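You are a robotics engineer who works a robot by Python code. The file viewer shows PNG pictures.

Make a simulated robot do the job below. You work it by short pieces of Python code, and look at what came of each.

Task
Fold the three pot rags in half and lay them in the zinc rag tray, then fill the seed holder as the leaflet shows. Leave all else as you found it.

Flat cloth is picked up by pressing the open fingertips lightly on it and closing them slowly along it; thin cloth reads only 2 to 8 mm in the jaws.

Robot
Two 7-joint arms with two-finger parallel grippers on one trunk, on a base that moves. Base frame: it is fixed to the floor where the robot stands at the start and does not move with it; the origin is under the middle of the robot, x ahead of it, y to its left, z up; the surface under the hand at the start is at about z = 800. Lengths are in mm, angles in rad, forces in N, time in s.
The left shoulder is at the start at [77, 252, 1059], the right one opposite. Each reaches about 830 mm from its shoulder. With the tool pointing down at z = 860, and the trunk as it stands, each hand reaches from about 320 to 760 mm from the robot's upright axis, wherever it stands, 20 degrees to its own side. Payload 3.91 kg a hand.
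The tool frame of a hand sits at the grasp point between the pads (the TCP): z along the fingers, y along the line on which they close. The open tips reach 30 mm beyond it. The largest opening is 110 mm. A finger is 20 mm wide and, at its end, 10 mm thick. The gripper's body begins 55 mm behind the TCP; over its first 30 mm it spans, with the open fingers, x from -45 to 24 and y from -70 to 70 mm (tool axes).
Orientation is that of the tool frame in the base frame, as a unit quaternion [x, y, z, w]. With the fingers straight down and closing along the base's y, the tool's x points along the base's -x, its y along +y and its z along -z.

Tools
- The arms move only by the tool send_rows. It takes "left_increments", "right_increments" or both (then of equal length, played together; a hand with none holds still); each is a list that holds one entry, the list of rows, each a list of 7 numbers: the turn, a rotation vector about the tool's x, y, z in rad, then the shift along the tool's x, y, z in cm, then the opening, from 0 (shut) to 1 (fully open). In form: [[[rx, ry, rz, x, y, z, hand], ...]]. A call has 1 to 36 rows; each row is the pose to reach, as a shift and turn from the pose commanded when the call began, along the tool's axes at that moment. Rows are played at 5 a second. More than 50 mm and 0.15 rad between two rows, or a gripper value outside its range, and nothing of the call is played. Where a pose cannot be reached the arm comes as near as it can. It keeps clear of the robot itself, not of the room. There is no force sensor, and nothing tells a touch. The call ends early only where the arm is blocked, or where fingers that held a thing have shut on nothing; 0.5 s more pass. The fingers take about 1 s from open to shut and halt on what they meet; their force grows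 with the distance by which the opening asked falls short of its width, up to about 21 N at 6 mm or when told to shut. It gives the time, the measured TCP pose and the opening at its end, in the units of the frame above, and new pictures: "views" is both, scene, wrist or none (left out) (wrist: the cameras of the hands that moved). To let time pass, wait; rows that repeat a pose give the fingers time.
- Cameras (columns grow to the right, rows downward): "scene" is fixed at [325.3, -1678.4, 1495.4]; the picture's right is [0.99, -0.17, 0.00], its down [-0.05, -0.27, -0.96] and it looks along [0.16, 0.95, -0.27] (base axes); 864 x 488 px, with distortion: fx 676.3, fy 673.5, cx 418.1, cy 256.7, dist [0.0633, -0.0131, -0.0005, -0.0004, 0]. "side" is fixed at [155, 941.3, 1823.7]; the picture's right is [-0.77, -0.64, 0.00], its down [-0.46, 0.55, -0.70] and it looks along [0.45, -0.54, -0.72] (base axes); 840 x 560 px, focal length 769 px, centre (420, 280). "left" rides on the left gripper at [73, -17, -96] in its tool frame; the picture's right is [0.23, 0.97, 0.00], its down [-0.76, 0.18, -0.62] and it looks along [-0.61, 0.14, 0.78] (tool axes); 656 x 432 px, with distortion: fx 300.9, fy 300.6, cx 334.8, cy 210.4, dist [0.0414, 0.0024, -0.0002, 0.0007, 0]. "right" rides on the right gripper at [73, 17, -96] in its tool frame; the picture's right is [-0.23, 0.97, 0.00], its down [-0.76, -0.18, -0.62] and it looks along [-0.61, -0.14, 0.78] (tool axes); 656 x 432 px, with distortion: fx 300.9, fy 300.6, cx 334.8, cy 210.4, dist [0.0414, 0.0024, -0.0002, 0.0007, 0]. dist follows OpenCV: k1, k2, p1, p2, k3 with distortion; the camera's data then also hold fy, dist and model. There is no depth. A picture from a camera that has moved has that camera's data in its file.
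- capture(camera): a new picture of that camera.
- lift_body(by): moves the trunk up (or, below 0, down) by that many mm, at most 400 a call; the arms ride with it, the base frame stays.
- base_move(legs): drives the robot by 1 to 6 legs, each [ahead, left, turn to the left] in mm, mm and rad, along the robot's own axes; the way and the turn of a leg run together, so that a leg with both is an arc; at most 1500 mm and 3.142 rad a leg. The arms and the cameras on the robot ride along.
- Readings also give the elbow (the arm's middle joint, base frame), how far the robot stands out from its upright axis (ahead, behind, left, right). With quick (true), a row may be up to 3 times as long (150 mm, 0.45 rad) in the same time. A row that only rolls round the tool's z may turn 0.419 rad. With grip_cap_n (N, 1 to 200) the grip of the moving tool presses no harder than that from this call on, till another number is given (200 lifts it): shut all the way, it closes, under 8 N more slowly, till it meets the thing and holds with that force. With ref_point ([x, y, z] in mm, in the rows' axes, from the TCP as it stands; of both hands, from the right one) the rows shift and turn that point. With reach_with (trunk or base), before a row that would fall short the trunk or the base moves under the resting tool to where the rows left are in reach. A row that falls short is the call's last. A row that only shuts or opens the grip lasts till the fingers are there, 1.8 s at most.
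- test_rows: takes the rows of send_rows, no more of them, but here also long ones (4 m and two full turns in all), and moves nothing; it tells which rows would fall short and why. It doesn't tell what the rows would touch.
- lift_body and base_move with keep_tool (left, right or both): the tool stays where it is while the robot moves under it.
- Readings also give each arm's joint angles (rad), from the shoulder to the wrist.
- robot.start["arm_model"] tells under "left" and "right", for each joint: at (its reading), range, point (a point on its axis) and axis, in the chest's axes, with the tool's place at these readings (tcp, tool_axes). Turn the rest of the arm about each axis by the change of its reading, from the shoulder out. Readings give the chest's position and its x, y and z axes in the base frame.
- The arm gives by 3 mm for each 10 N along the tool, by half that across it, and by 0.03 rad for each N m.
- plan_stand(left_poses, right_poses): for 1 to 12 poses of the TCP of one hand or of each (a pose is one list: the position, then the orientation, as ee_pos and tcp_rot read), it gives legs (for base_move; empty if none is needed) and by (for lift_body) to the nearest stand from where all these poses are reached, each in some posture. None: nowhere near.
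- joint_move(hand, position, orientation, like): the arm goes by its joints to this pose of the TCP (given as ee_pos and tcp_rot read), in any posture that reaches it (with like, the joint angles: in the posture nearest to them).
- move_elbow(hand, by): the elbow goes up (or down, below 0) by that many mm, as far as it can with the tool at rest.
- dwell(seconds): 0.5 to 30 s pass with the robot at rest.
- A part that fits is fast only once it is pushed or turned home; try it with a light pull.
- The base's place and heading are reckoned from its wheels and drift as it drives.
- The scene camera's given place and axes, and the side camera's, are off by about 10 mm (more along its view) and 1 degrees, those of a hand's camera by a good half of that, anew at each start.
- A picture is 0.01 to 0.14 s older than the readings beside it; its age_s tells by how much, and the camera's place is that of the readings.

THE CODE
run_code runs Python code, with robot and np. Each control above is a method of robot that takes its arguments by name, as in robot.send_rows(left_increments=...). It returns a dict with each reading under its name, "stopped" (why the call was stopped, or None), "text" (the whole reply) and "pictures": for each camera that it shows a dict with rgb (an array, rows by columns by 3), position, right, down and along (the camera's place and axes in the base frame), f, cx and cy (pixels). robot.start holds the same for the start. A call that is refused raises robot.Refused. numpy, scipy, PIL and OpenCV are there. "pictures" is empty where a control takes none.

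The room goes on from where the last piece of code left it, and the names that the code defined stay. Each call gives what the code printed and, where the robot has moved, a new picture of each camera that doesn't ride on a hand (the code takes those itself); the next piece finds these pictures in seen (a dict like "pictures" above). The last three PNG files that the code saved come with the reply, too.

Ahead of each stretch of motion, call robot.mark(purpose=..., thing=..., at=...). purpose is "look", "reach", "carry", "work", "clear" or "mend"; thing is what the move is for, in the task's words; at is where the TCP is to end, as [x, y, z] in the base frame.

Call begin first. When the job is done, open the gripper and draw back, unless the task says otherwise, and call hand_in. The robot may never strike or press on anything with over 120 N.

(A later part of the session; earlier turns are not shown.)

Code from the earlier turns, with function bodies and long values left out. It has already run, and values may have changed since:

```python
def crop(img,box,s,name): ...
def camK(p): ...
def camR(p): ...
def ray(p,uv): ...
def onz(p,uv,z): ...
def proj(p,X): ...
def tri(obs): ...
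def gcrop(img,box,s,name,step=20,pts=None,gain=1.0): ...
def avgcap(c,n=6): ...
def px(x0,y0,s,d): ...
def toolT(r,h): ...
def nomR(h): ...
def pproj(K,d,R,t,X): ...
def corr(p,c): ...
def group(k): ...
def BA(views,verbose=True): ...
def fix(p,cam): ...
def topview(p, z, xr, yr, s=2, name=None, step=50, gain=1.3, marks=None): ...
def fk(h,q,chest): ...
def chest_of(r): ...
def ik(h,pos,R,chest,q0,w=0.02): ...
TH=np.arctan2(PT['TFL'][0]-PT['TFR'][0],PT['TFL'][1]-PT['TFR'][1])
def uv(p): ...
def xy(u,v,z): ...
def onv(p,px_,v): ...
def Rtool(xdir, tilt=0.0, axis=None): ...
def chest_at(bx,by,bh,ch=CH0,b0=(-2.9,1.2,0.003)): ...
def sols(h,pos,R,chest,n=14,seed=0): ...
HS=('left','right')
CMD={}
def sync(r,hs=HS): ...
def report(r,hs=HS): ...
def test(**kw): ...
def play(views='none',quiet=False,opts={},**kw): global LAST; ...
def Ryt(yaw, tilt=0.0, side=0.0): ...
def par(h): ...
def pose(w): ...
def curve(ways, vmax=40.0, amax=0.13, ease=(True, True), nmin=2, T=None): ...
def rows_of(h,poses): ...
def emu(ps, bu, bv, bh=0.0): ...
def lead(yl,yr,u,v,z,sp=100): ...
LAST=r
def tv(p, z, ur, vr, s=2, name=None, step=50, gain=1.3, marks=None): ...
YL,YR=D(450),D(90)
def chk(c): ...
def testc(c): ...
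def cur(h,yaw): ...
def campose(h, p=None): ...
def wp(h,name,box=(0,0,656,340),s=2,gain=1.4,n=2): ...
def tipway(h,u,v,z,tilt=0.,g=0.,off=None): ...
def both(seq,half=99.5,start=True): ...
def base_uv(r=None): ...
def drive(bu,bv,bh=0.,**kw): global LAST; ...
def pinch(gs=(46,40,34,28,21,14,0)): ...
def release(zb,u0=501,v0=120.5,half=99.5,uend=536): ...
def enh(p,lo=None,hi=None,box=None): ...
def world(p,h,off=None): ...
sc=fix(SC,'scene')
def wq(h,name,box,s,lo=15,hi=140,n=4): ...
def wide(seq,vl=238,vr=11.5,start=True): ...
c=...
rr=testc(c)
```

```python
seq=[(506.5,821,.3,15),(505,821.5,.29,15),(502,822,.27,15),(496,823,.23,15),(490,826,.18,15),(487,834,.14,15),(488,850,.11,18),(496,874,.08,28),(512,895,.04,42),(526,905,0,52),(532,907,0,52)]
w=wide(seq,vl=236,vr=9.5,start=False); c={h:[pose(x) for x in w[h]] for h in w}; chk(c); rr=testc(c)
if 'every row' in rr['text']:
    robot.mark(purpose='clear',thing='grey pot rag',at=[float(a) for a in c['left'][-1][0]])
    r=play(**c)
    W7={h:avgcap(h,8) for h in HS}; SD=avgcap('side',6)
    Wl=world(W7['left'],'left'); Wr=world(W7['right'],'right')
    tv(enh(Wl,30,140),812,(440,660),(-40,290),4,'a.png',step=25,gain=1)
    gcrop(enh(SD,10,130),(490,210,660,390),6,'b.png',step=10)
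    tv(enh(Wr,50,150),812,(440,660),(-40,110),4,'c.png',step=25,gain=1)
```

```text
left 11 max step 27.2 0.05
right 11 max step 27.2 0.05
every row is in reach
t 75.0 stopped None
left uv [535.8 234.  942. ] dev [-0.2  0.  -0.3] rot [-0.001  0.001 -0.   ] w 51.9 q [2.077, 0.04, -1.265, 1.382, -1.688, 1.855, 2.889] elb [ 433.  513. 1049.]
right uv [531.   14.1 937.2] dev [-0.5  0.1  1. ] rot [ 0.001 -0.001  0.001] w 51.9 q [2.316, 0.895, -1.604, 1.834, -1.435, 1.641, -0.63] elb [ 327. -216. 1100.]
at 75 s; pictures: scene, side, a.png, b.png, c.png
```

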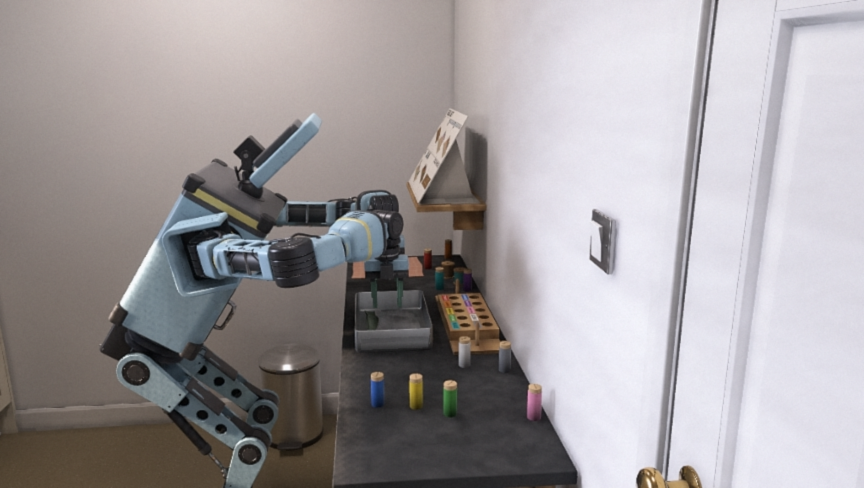

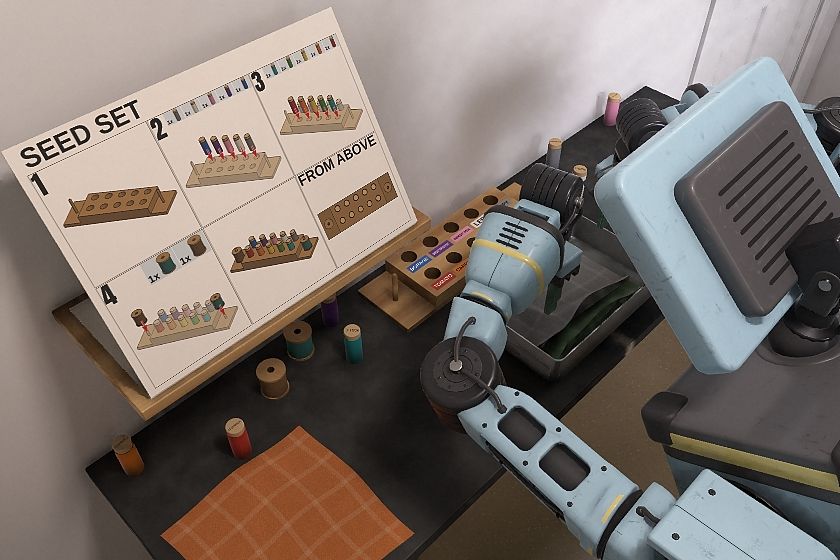

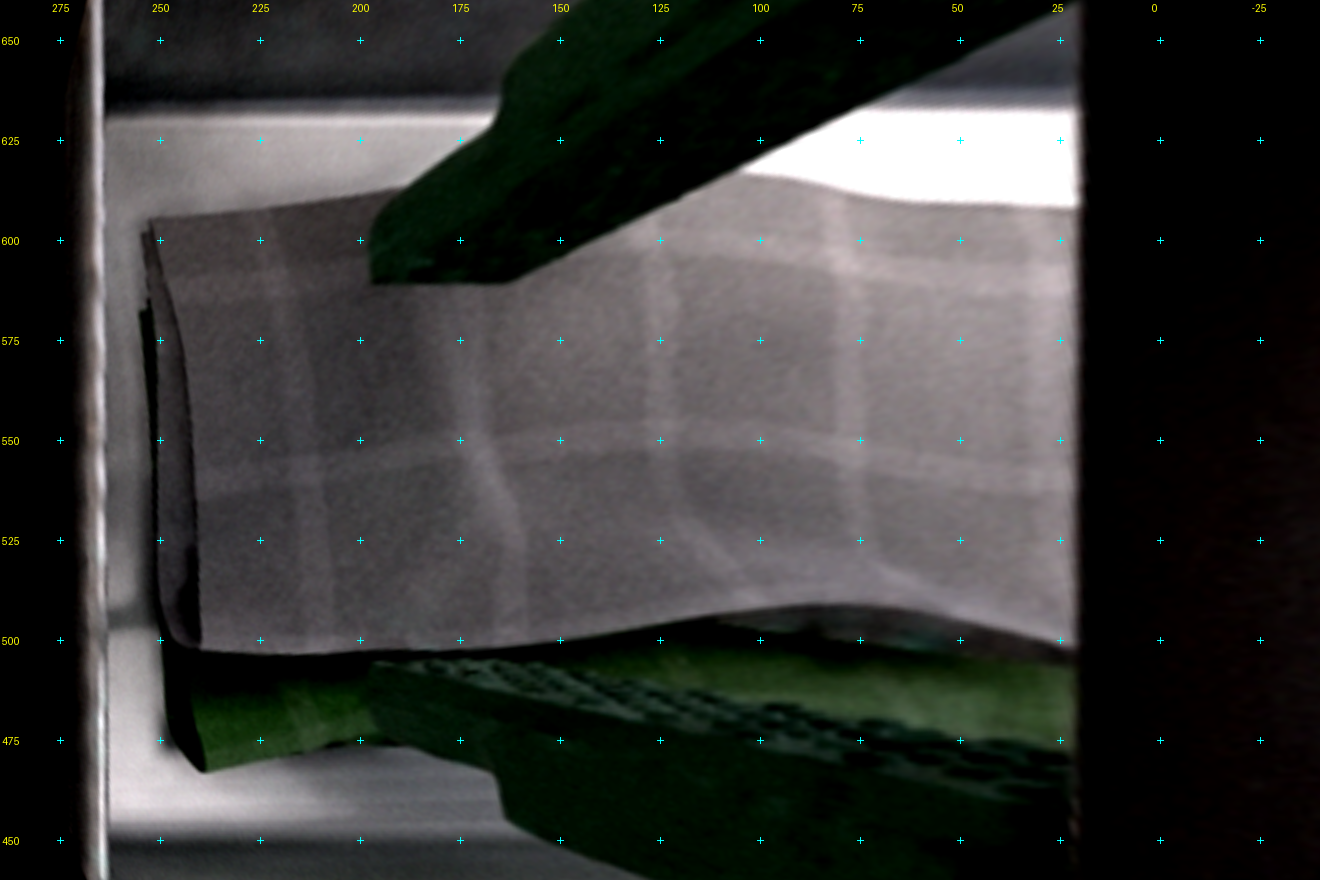

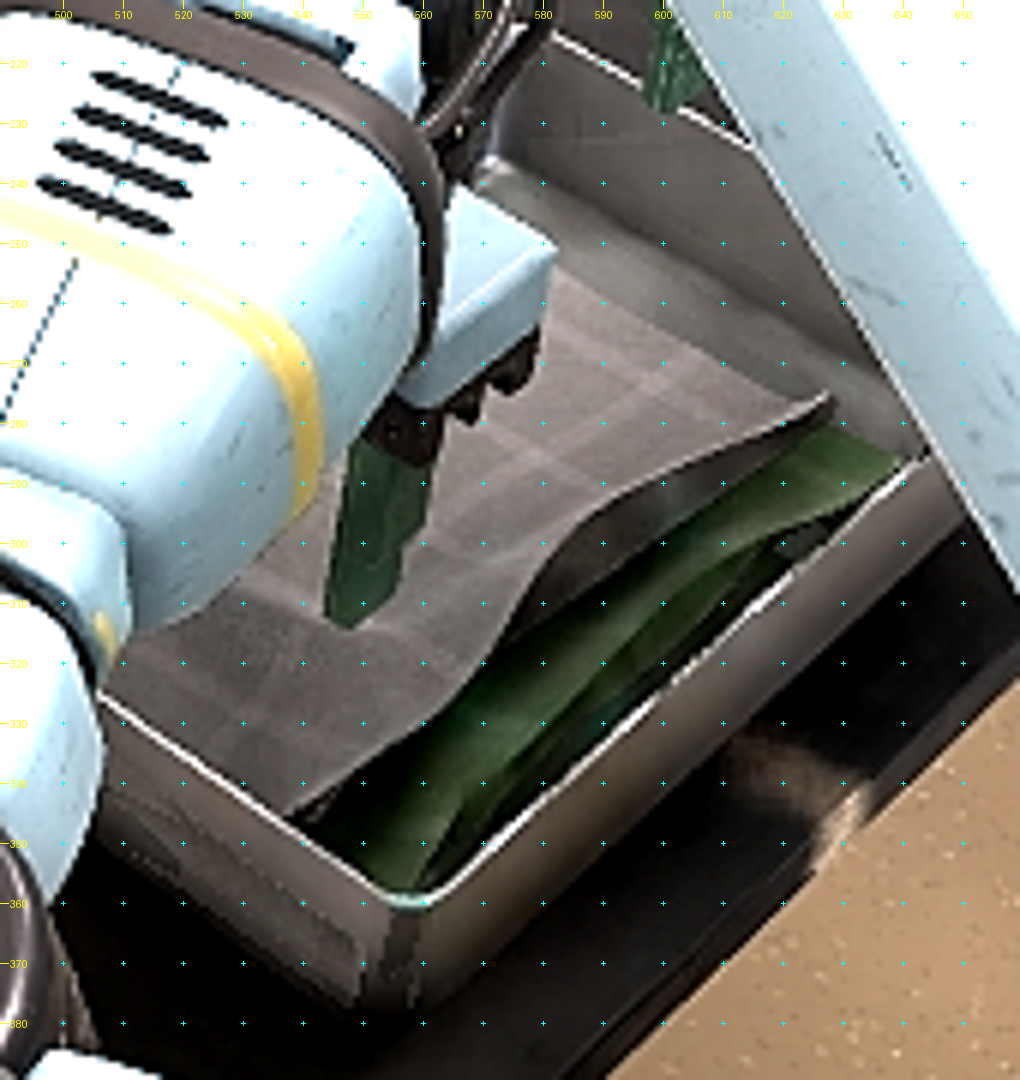

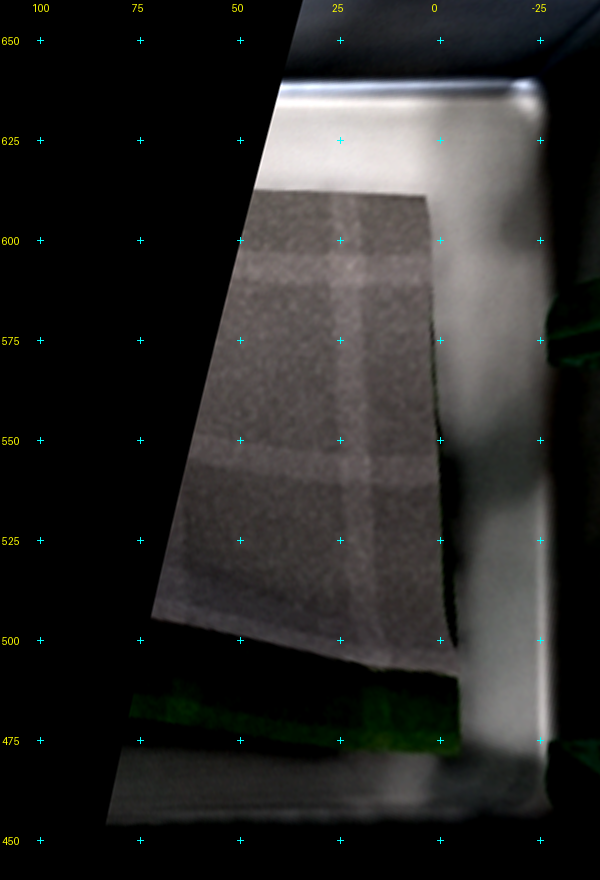

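```python
print('left wall v',uv(onz(sc,(200,425),0)).round(0),uv(onz(sc,(325,414),0)).round(0),'bin',uv(onz(sc,(292,452),0)).round(0),uv(onz(sc,(292,432),0)).round(0))
CHN=chest_of(LAST); B0=LAST['robot x, y, heading']
def chest_uv(bu,bv,bh=0.):
    p=xy(bu,bv,0); return chest_at(p[0],p[1],bh-TH,CHN,B0)
for st in((40,480,0),(30,450,.2),(40,430,.3),(50,400,.35)):
    L=[];Rr=[]
    for u,z in[(540,905),(550,800),(535,900),(520,990)]:
        L.append(pose(tipway('left',u,840,z))); Rr.append(pose(tipway('right',u,613,z)))
    print(st); test(left=emu(L,*st),right=emu(Rr,*st))
    for h,P_ in(('left',L),('right',Rr)):
        q0=np.array([2.3,.8,-1.8,1.7,-1.4,1.4,2.4] if h=='left' else [2.2,0,-1.7,1.3,-1.45,1.45,-.3])
        for p,R,g in (P_[1],P_[3]):
            q,e,a=ik(h,p,R,chest_uv(*st),q0); print('   ',h,q.round(2),round(e,1),uv(fk(h,q,chest_uv(*st))[2][3]).round(0))
```

```text
left wall v [-255. 1091.    0.] [ 279. 1132.    0.] bin [162. 833.   0.] [147. 990.   0.]
(40, 480, 0)
right hand would fall short: row 4 (row 4: the arm would meet the robot's body; short by 57.0 mm and 0.0 rad; the last pose is in reach with the trunk moved by 150.0 mm; with reach_with the robot looks for a place from which the rows are in reach)
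    left [ 2.29  1.06 -1.87  1.78 -1.53  1.39  2.27] 0.0 [ 303. 1009. 1079.]
    left [ 2.6   1.09 -1.7   1.79 -1.3   1.8   2.29] 0.0 [ 282. 1013. 1137.]
    right [ 2.15 -0.23 -1.73  1.06 -1.48  1.43 -0.28] 0.0 [ 435.  334. 1059.]
    right [ 2.46 -0.22 -1.52  1.09 -1.28  1.69 -0.24] 0.0 [ 420.  329. 1163.]
(30, 450, 0.2)
every row is in reach
    left [ 2.24  0.73 -1.84  1.47 -1.47  1.38  2.09] 0.0 [ 277.  962. 1080.]
    left [ 2.54  0.77 -1.71  1.5  -1.29  1.73  2.1 ] 0.0 [ 250.  967. 1158.]
    right [ 2.16 -0.02 -1.74  1.21 -1.48  1.42 -0.15] 0.0 [ 475.  321. 1063.]
    right [ 2.46 -0.02 -1.56  1.22 -1.27  1.69 -0.11] 0.0 [ 458.  318. 1165.]
(40, 430, 0.3)
every row is in reach
    left [ 2.22  0.61 -1.82  1.36 -1.46  1.39  2.  ] 0.0 [ 267.  938. 1078.]
    left [ 2.52  0.65 -1.7   1.4  -1.29  1.72  2.02] 0.0 [ 239.  942. 1161.]
    right [ 2.17  0.08 -1.75  1.31 -1.49  1.41 -0.04] 0.0 [ 507.  316. 1066.]
    right [ 2.47  0.07 -1.57  1.31 -1.26  1.67 -0.01] 0.0 [ 489.  313. 1168.]
(50, 400, 0.35)
every row is in reach
    left [ 2.22  0.58 -1.82  1.29 -1.45  1.39  1.92] 0.0 [ 259.  912. 1076.]
    left [ 2.51  0.63 -1.7   1.33 -1.3   1.73  1.93] 0.0 [ 231.  916. 1160.]
    right [ 2.17  0.06 -1.75  1.29 -1.49  1.41  0.  ] 0.0 [ 520.  314. 1066.]
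    right [ 2.47  0.05 -1.57  1.29 -1.26  1.67  0.03] 0.0 [ 502.  312. 1168.]
at 75 s; pictures: scene, side
```

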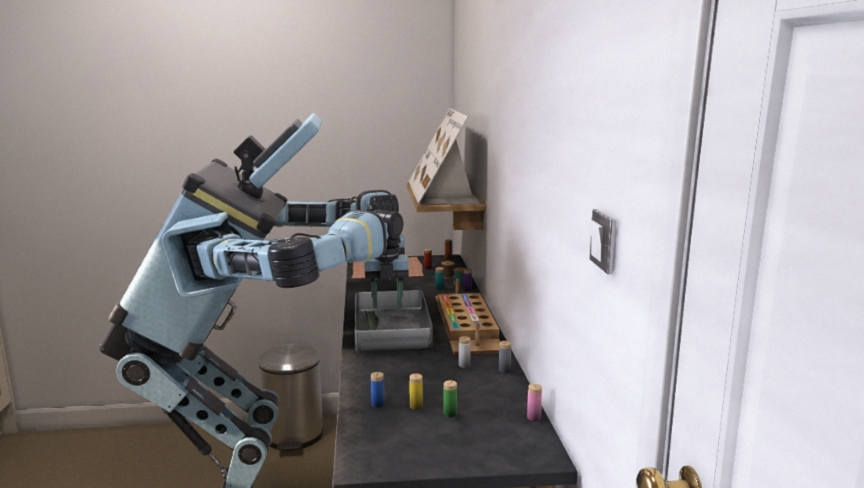

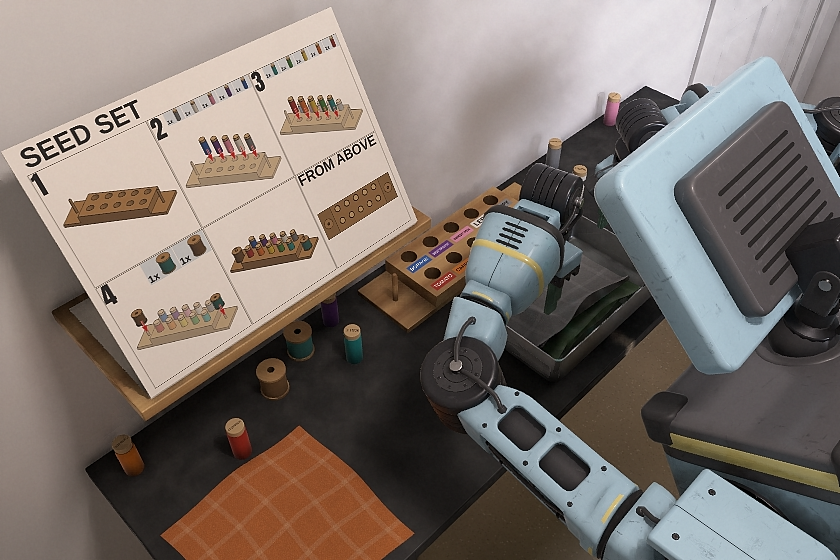

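```python
st=(12,430,.26)
L=[];Rr=[]
for u,z in[(530,905),(550,800),(535,900),(520,990)]:
    L.append(pose(tipway('left',u,840,z))); Rr.append(pose(tipway('right',u,613,z)))
rr=test(left=emu(L,*st),right=emu(Rr,*st))
if 'every row' in rr['text']:
    robot.mark(purpose='reach',thing='orange pot rag',at=[float(a) for a in xy(550,840,835)])
    r=drive(*st)
    W8={h:avgcap(h,4) for h in HS}
    tv(fix(W8['left'],'left'),805,(380,900),(200,700),2.5,'a.png',step=25)
    tv(fix(W8['right'],'right'),839,(380,900),(50,450),2.5,'b.png',step=25);
```

```text
every row is in reach
leg [ 10.881 153.199   0.262] stopped None base [  9.421 429.597   0.262] out [570.0, 310.0, 320.0, 560.0]
t 77.3 stopped None
left uv [520.2 521.6 942. ] dev [0. 0. 0.] rot [0. 0. 0.] w 51.9 q [2.077, 0.04, -1.265, 1.384, -1.689, 1.855, 2.889] elb [ 348.  765. 1049.]
right uv [572.9 307.9 937.1] dev [0. 0. 0.] rot [0. 0. 0.] w 51.9 q [2.316, 0.894, -1.606, 1.834, -1.435, 1.644, -0.63] elb [ 435.   32. 1100.]
at 77 s; pictures: scene, side, a.png, b.png
```

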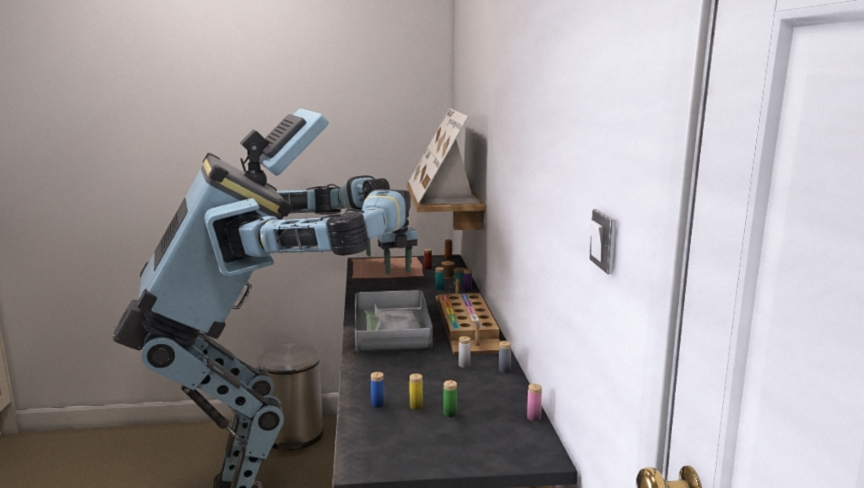

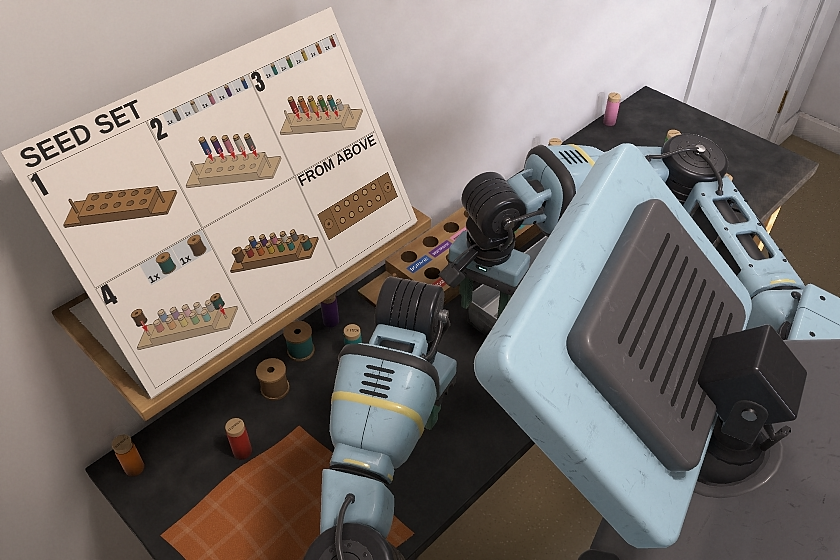

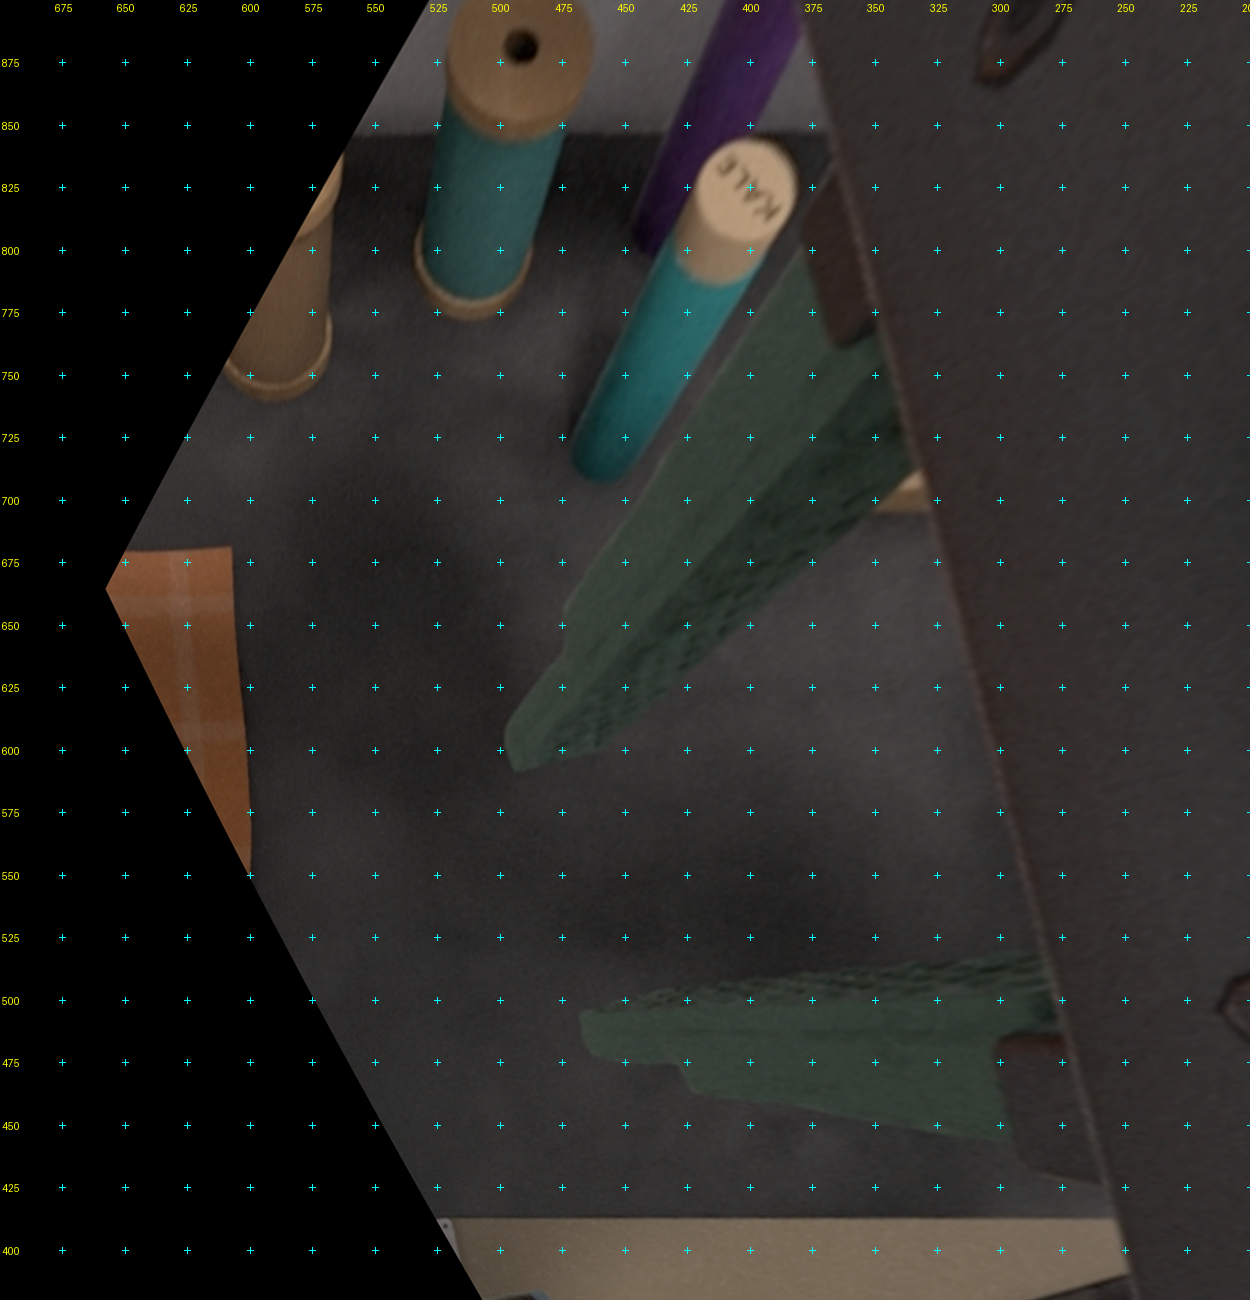

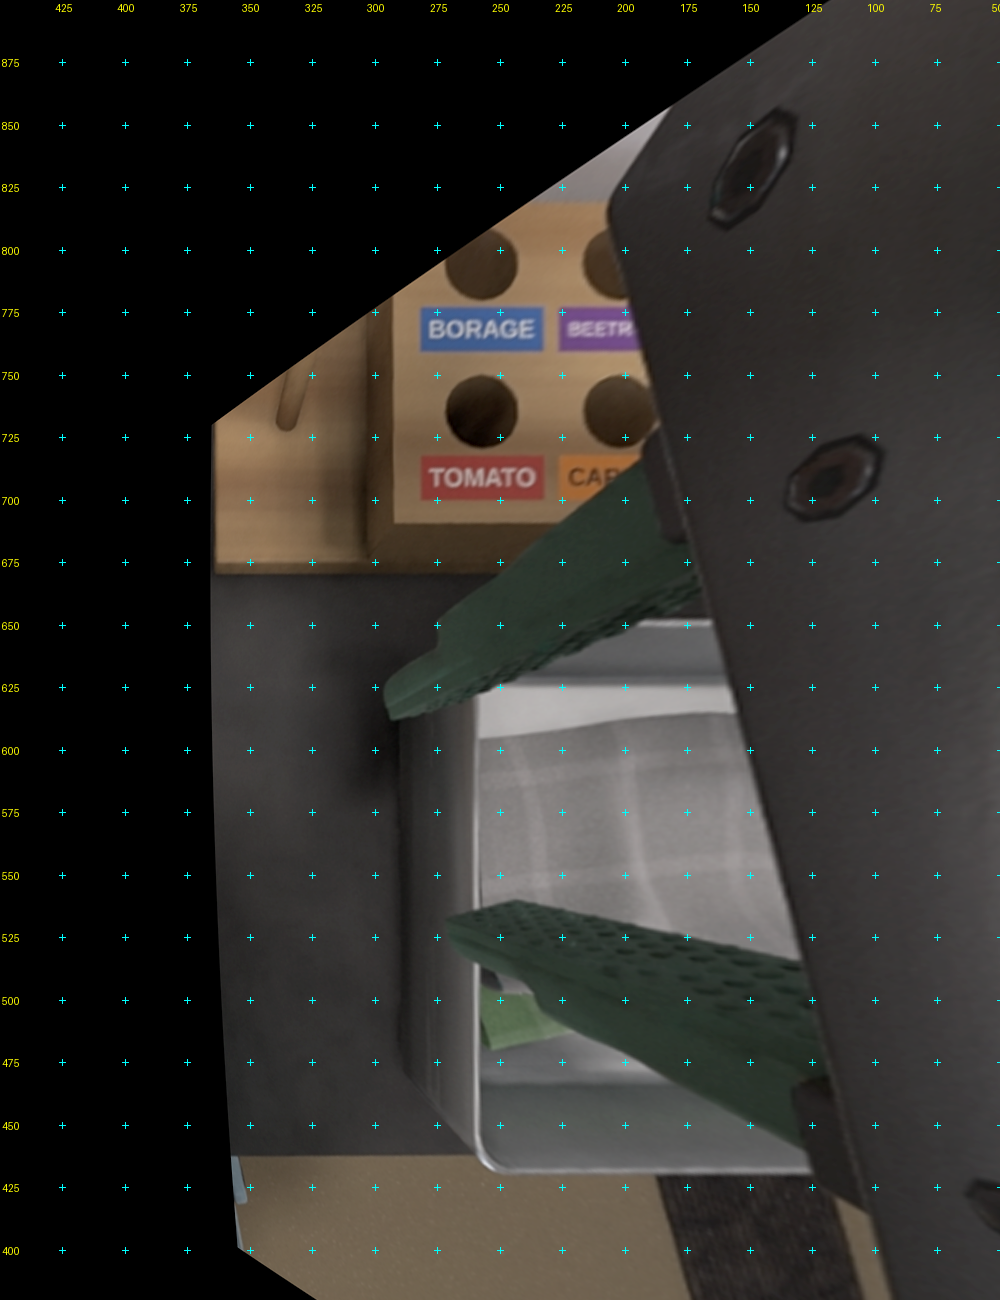

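```python
c=curve({'left':[cur('left',YL),[530,650,930,YL+.14,0,0,52],[549,810,885,YL+.01,0,0,52],[552,836,846,YL,0,0,52]],
         'right':[cur('right',YR),[545,432,925,YR+.14,0,0,52],[548,590,880,YR+.01,0,0,52],[551,614,840,YR,0,0,52]]}); chk(c); rr=testc(c)
if 'every row' in rr['text']:
    robot.mark(purpose='reach',thing='orange pot rag',at=[float(a) for a in c['left'][-1][0]])
    r=play(**c)
    W9={h:avgcap(h,3) for h in HS}
    tv(fix(W9['left'],'left'),805.5,(400,720),(700,900),3,'a.png',step=25,marks=[uv(CMD['left'][0])])
    tv(fix(W9['right'],'right'),799.5,(400,720),(540,740),3,'b.png',step=25,marks=[uv(CMD['right'][0])]);
```

```text
left 12 max step 34.9 0.033
right 12 max step 34.8 0.034
every row is in reach
t 80.2 stopped None
left uv [551.3 836.1 846.4] dev [-0.7  0.1  0.4] rot [-0.003  0.     0.001] w 51.9 q [2.0, 0.613, -1.412, 1.285, -1.698, 1.616, 1.972] elb [ 257.  929. 1026.]
right uv [551.3 613.7 839.8] dev [ 0.3 -0.3 -0.2] rot [-0.001  0.004  0.004] w 51.9 q [2.135, 0.007, -1.672, 1.138, -1.527, 1.482, -0.183] elb [ 467.  318. 1057.]
at 80 s; pictures: scene, side, a.png, b.png
```

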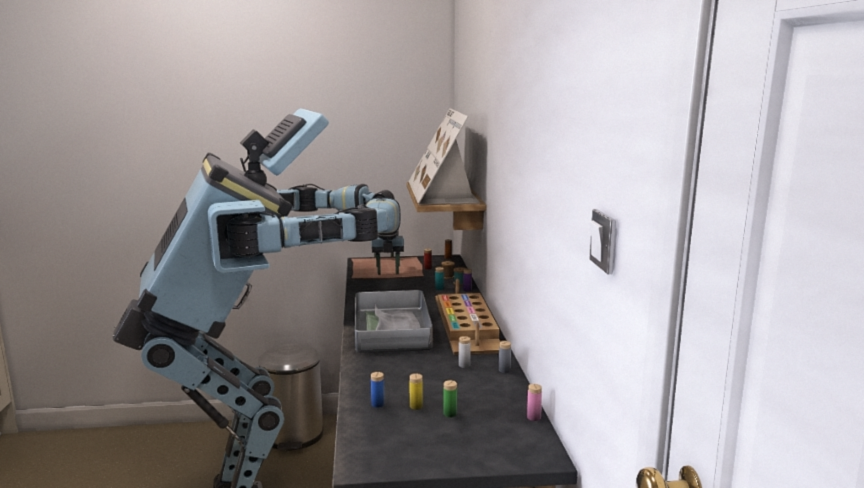

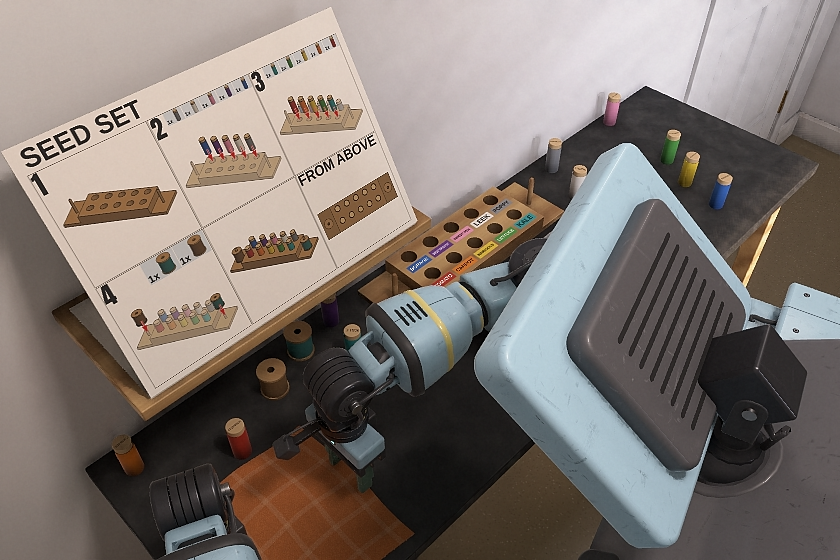

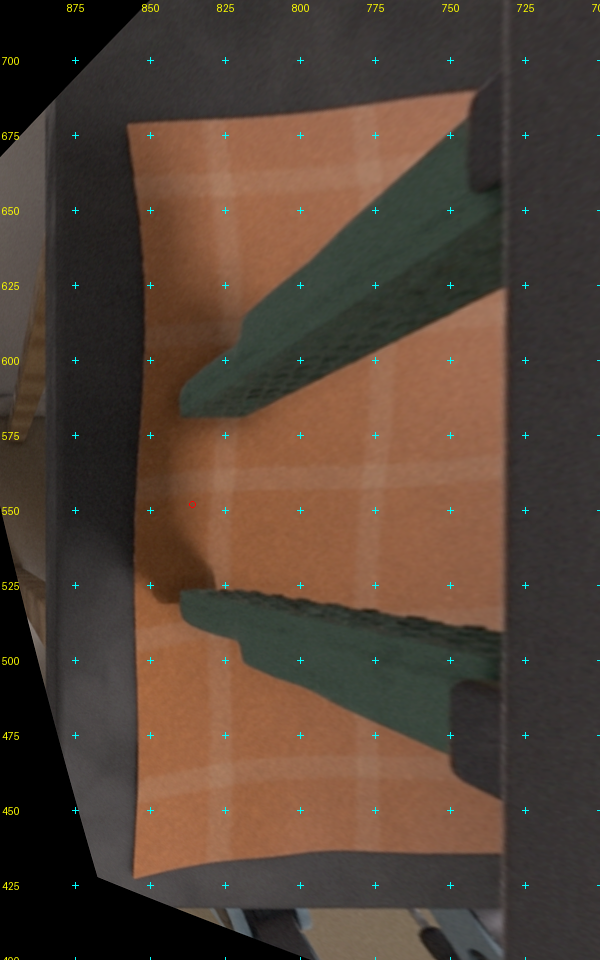

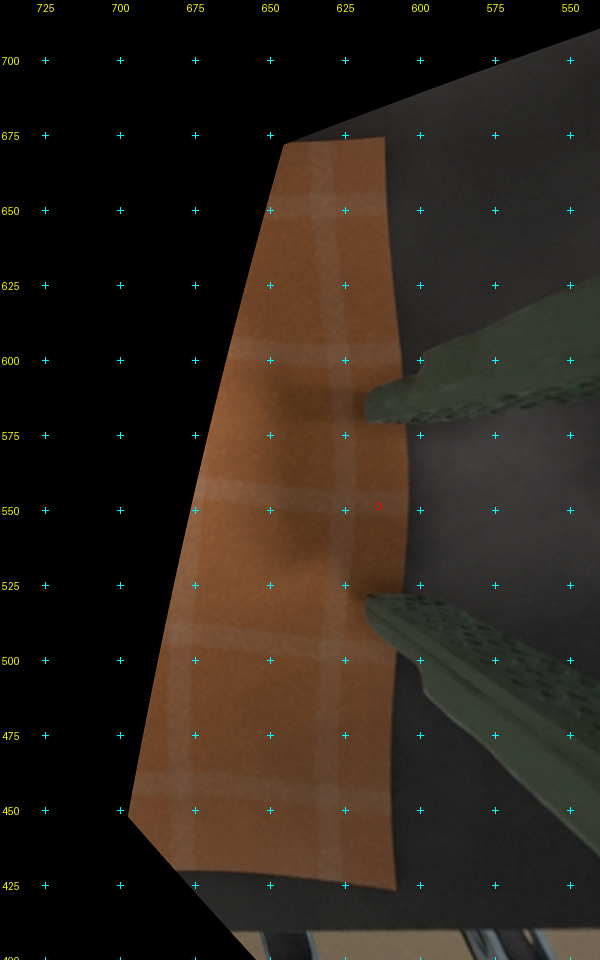

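```python
c=curve({'left':[cur('left',YL),[556,842.5,839,YL,0,0,52],[556,842.5,834.5,YL,0,0,52]],'right':[cur('right',YR),[550.5,615.5,833,YR,0,0,52],[550.5,615.5,828.5,YR,0,0,52]]},vmax=8)
robot.mark(purpose='reach',thing='orange pot rag',at=[float(a) for a in c['left'][-1][0]])
r=play(**c)
dv={h:(np.array(r[h+'_ee_pos'])[2]+campose(h)[0][2])/2-CMD[h][0][2] for h in HS}; print(dv)
if all(1.2<d<3.5 for d in dv.values()):
    robot.mark(purpose='work',thing='orange pot rag',at=[float(a) for a in CMD['left'][0]])
    r=pinch()
W9={h:avgcap(h,3) for h in HS}
tv(fix(W9['left'],'left'),805.5,(400,720),(700,900),3,'a.png',step=25,marks=[uv(CMD['left'][0])])
tv(fix(W9['right'],'right'),799.5,(400,720),(540,740),3,'b.png',step=25,marks=[uv(CMD['right'][0])]);
```

```text
t 81.4 stopped None
left uv [555.9 842.6 836.9] dev [-0.1  0.1  2.4] rot [-0.003 -0.003  0.004] w 51.9 q [1.988, 0.604, -1.415, 1.244, -1.709, 1.597, 1.943] elb [ 259.  926. 1022.]
right uv [550.4 615.  830.1] dev [-0.1 -0.5  1.6] rot [0.    0.003 0.004] w 51.9 q [2.119, 0.002, -1.679, 1.131, -1.538, 1.466, -0.185] elb [ 467.  320. 1051.]
{'left': np.float64(2.5377340425824286), 'right': np.float64(1.4704351667007813)}
t 89.0 stopped None
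left uv [555.4 842.4 837.7] dev [-0.6 -0.1  3.2] rot [ 0.001 -0.001  0.004] w 3.3 q [1.99, 0.604, -1.415, 1.246, -1.709, 1.599, 1.946] elb [ 259.  926. 1022.]
right uv [549.7 615.9 830.2] dev [-0.8  0.4  1.7] rot [-0.001  0.004  0.004] w 3.0 q [2.119, -0.002, -1.679, 1.124, -1.536, 1.47, -0.188] elb [ 466.  321. 1051.]
at 89 s; pictures: scene, side, a.png, b.png
```

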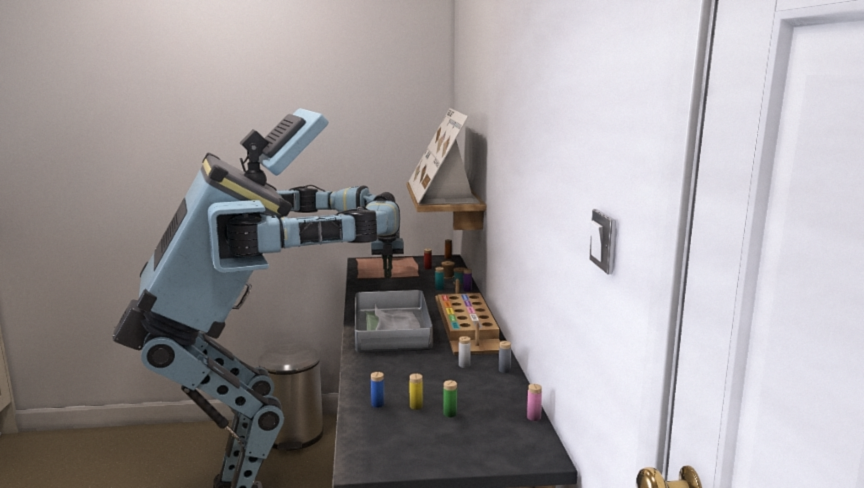

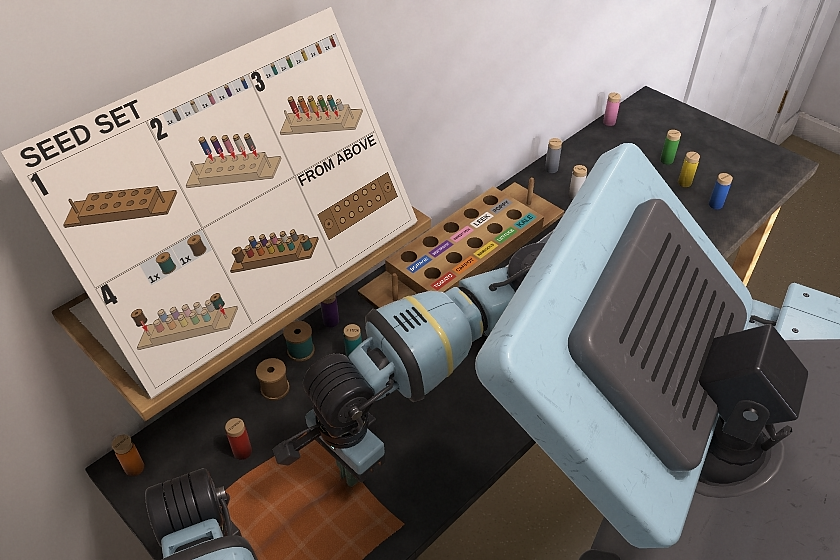

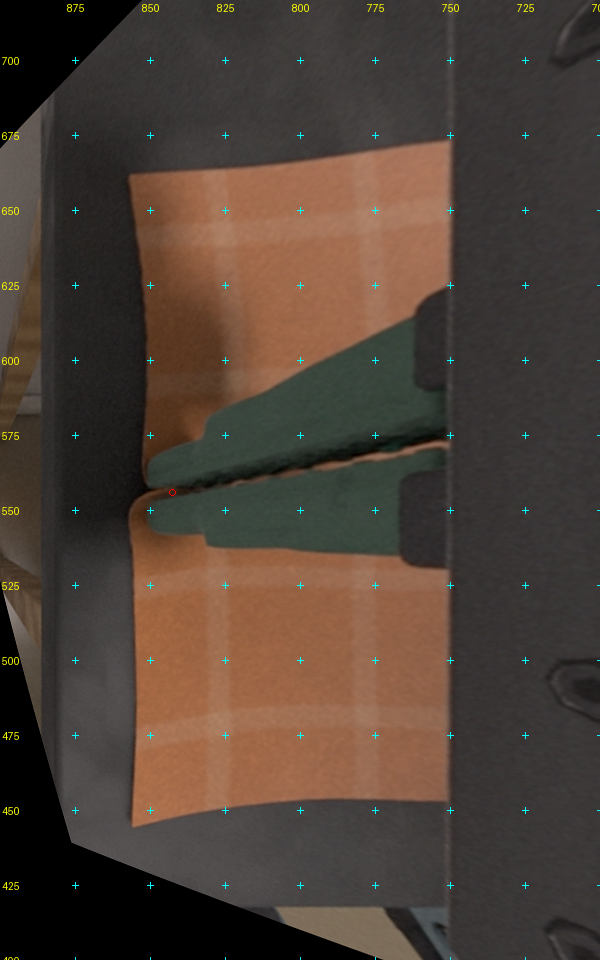

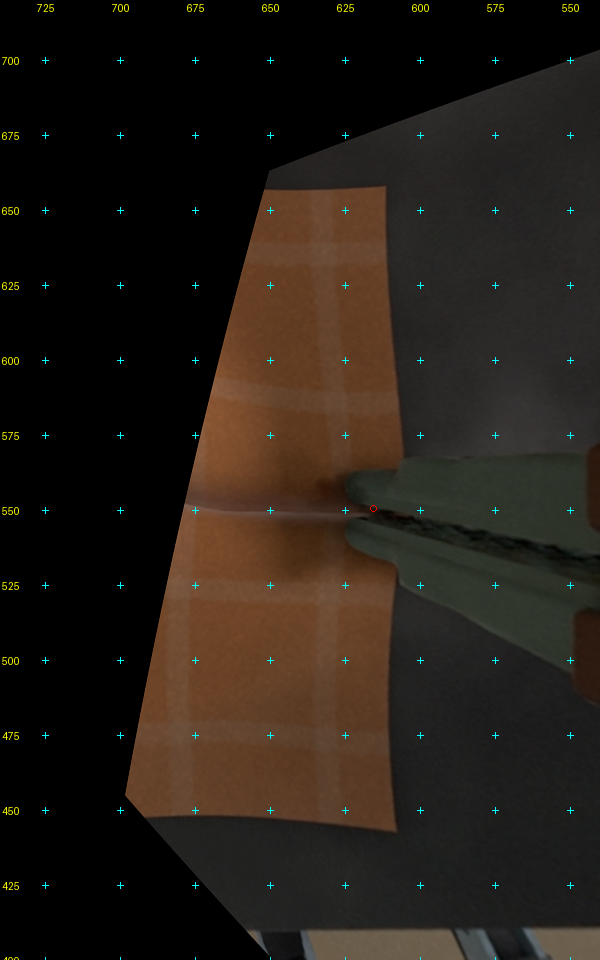

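```python
bu,bv,bh=base_uv()
def relw(h,ru,rv,z,g=0,tilt=0):
    bu,bv,bh=base_uv(); return [bu+ru*np.cos(bh)-rv*np.sin(bh),bv+ru*np.sin(bh)+rv*np.cos(bh),z,(YL if h=='left' else YR)+bh,tilt,0,g]
eL=relw('left',524,20+113,1028); eR=relw('right',519.5,20-113,1022)
def mid(a,b,f,z): 
    w=np.array(a)*(1-f)+np.array(b)*f; w[2]=z; return w
sL=cur('left',YL); sR=cur('right',YR)
c=curve({'left':[sL,sL+[-6,0,65,0,0,0,0],mid(sL-[20,0,0,0,0,0,0],eL,.2,1000),eL],'right':[sR,sR+[-6,0,65,0,0,0,0],mid(sR-[20,0,0,0,0,0,0],eR,.2,994),eR]},T=[3.5,4,4]); chk(c); rr=testc(c)
print([round(float(np.linalg.norm((a[0]-b[0])[:2])),1) for a,b in zip(c['left'],c['right'])])
```

```text
left 14 max step 32.4 0.053
right 14 max step 29.5 0.053
every row is in reach
[227.1, 227.1, 227.1, 227.1, 227.0, 226.7, 226.3, 225.8, 225.4, 224.9, 224.7, 225.0, 225.6, 226.0]
at 89 s; pictures: scene, side
```

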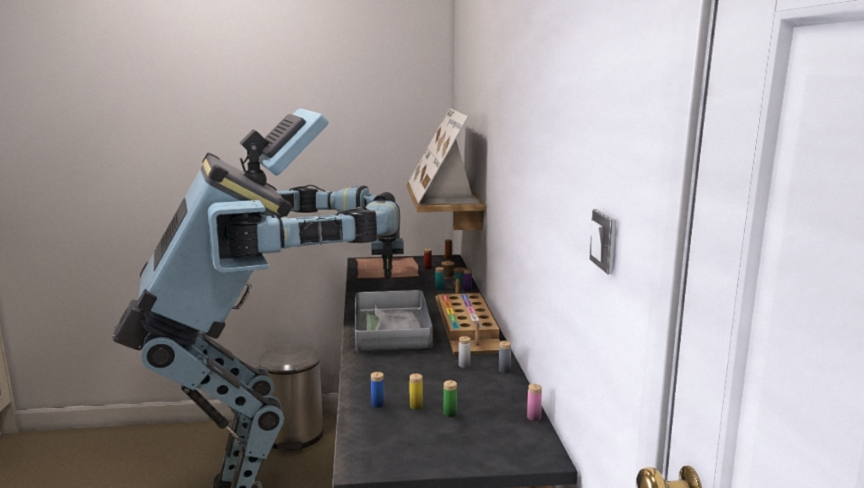

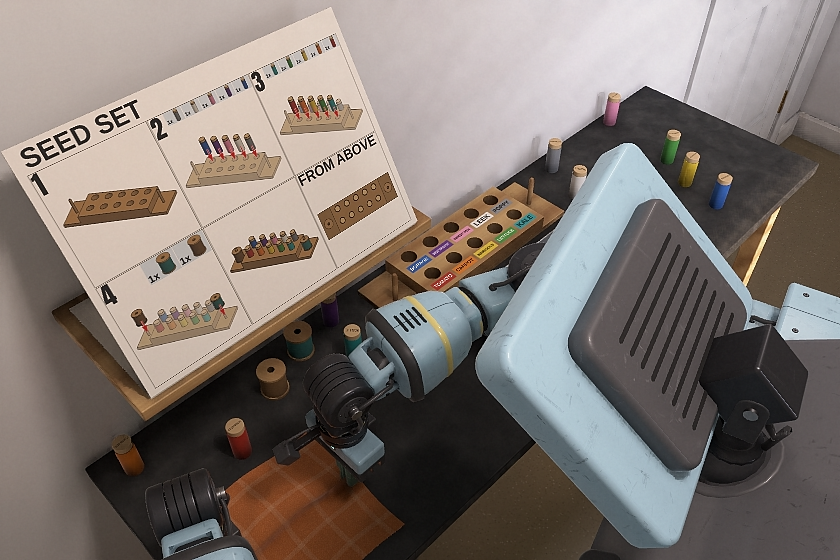

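```python
robot.mark(purpose='work',thing='orange pot rag',at=[float(a) for a in c['left'][-1][0]])
r=play(**c)
if r['left_gripper_width']>1.5 and r['right_gripper_width']>1.5 and not r['stopped']:
    robot.mark(purpose='carry',thing='orange pot rag',at=[float(a) for a in xy(554,235,1028)])
    r=drive(30,102,0)
W10={h:avgcap(h,3) for h in HS}
gcrop(W10['left'],(0,0,656,340),2,'a.png',gain=1.4);gcrop(W10['right'],(0,0,656,340),2,'b.png',gain=1.4)
gcrop(enh(avgcap('scene',4),30,170),(340,240,450,350),9,'c.png',step=5)
```

```text
t 92.4 stopped None
left uv [ 480.8  693.7 1028.3] dev [-0.2 -0.4  0.3] rot [ 0.003 -0.003 -0.001] w 3.0 q [2.484, 0.525, -1.574, 1.621, -1.264, 1.726, 2.69] elb [ 262.  903. 1162.]
right uv [ 535.2  474.5 1021.4] dev [-0.  -0.2 -0.6] rot [0.    0.    0.001] w 3.0 q [2.409, 0.424, -1.484, 1.59, -1.314, 1.759, -0.37] elb [ 474.  178. 1146.]
leg [ -22.503 -328.616   -0.262] stopped None base [ 29.115 105.453   0.006] out [580.0, 310.0, 460.0, 430.0]
t 96.4 stopped None
left uv [ 552.2  245.8 1028.3] dev [0. 0. 0.] rot [0. 0. 0.] w 3.0 q [2.484, 0.525, -1.574, 1.621, -1.264, 1.726, 2.69] elb [ 391.  503. 1162.]
right uv [ 550.3   20.  1021.5] dev [0. 0. 0.] rot [0. 0. 0.] w 3.0 q [2.409, 0.422, -1.485, 1.588, -1.314, 1.759, -0.37] elb [ 417. -251. 1146.]
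at 98 s; pictures: scene, side, a.png, b.png, c.png
```

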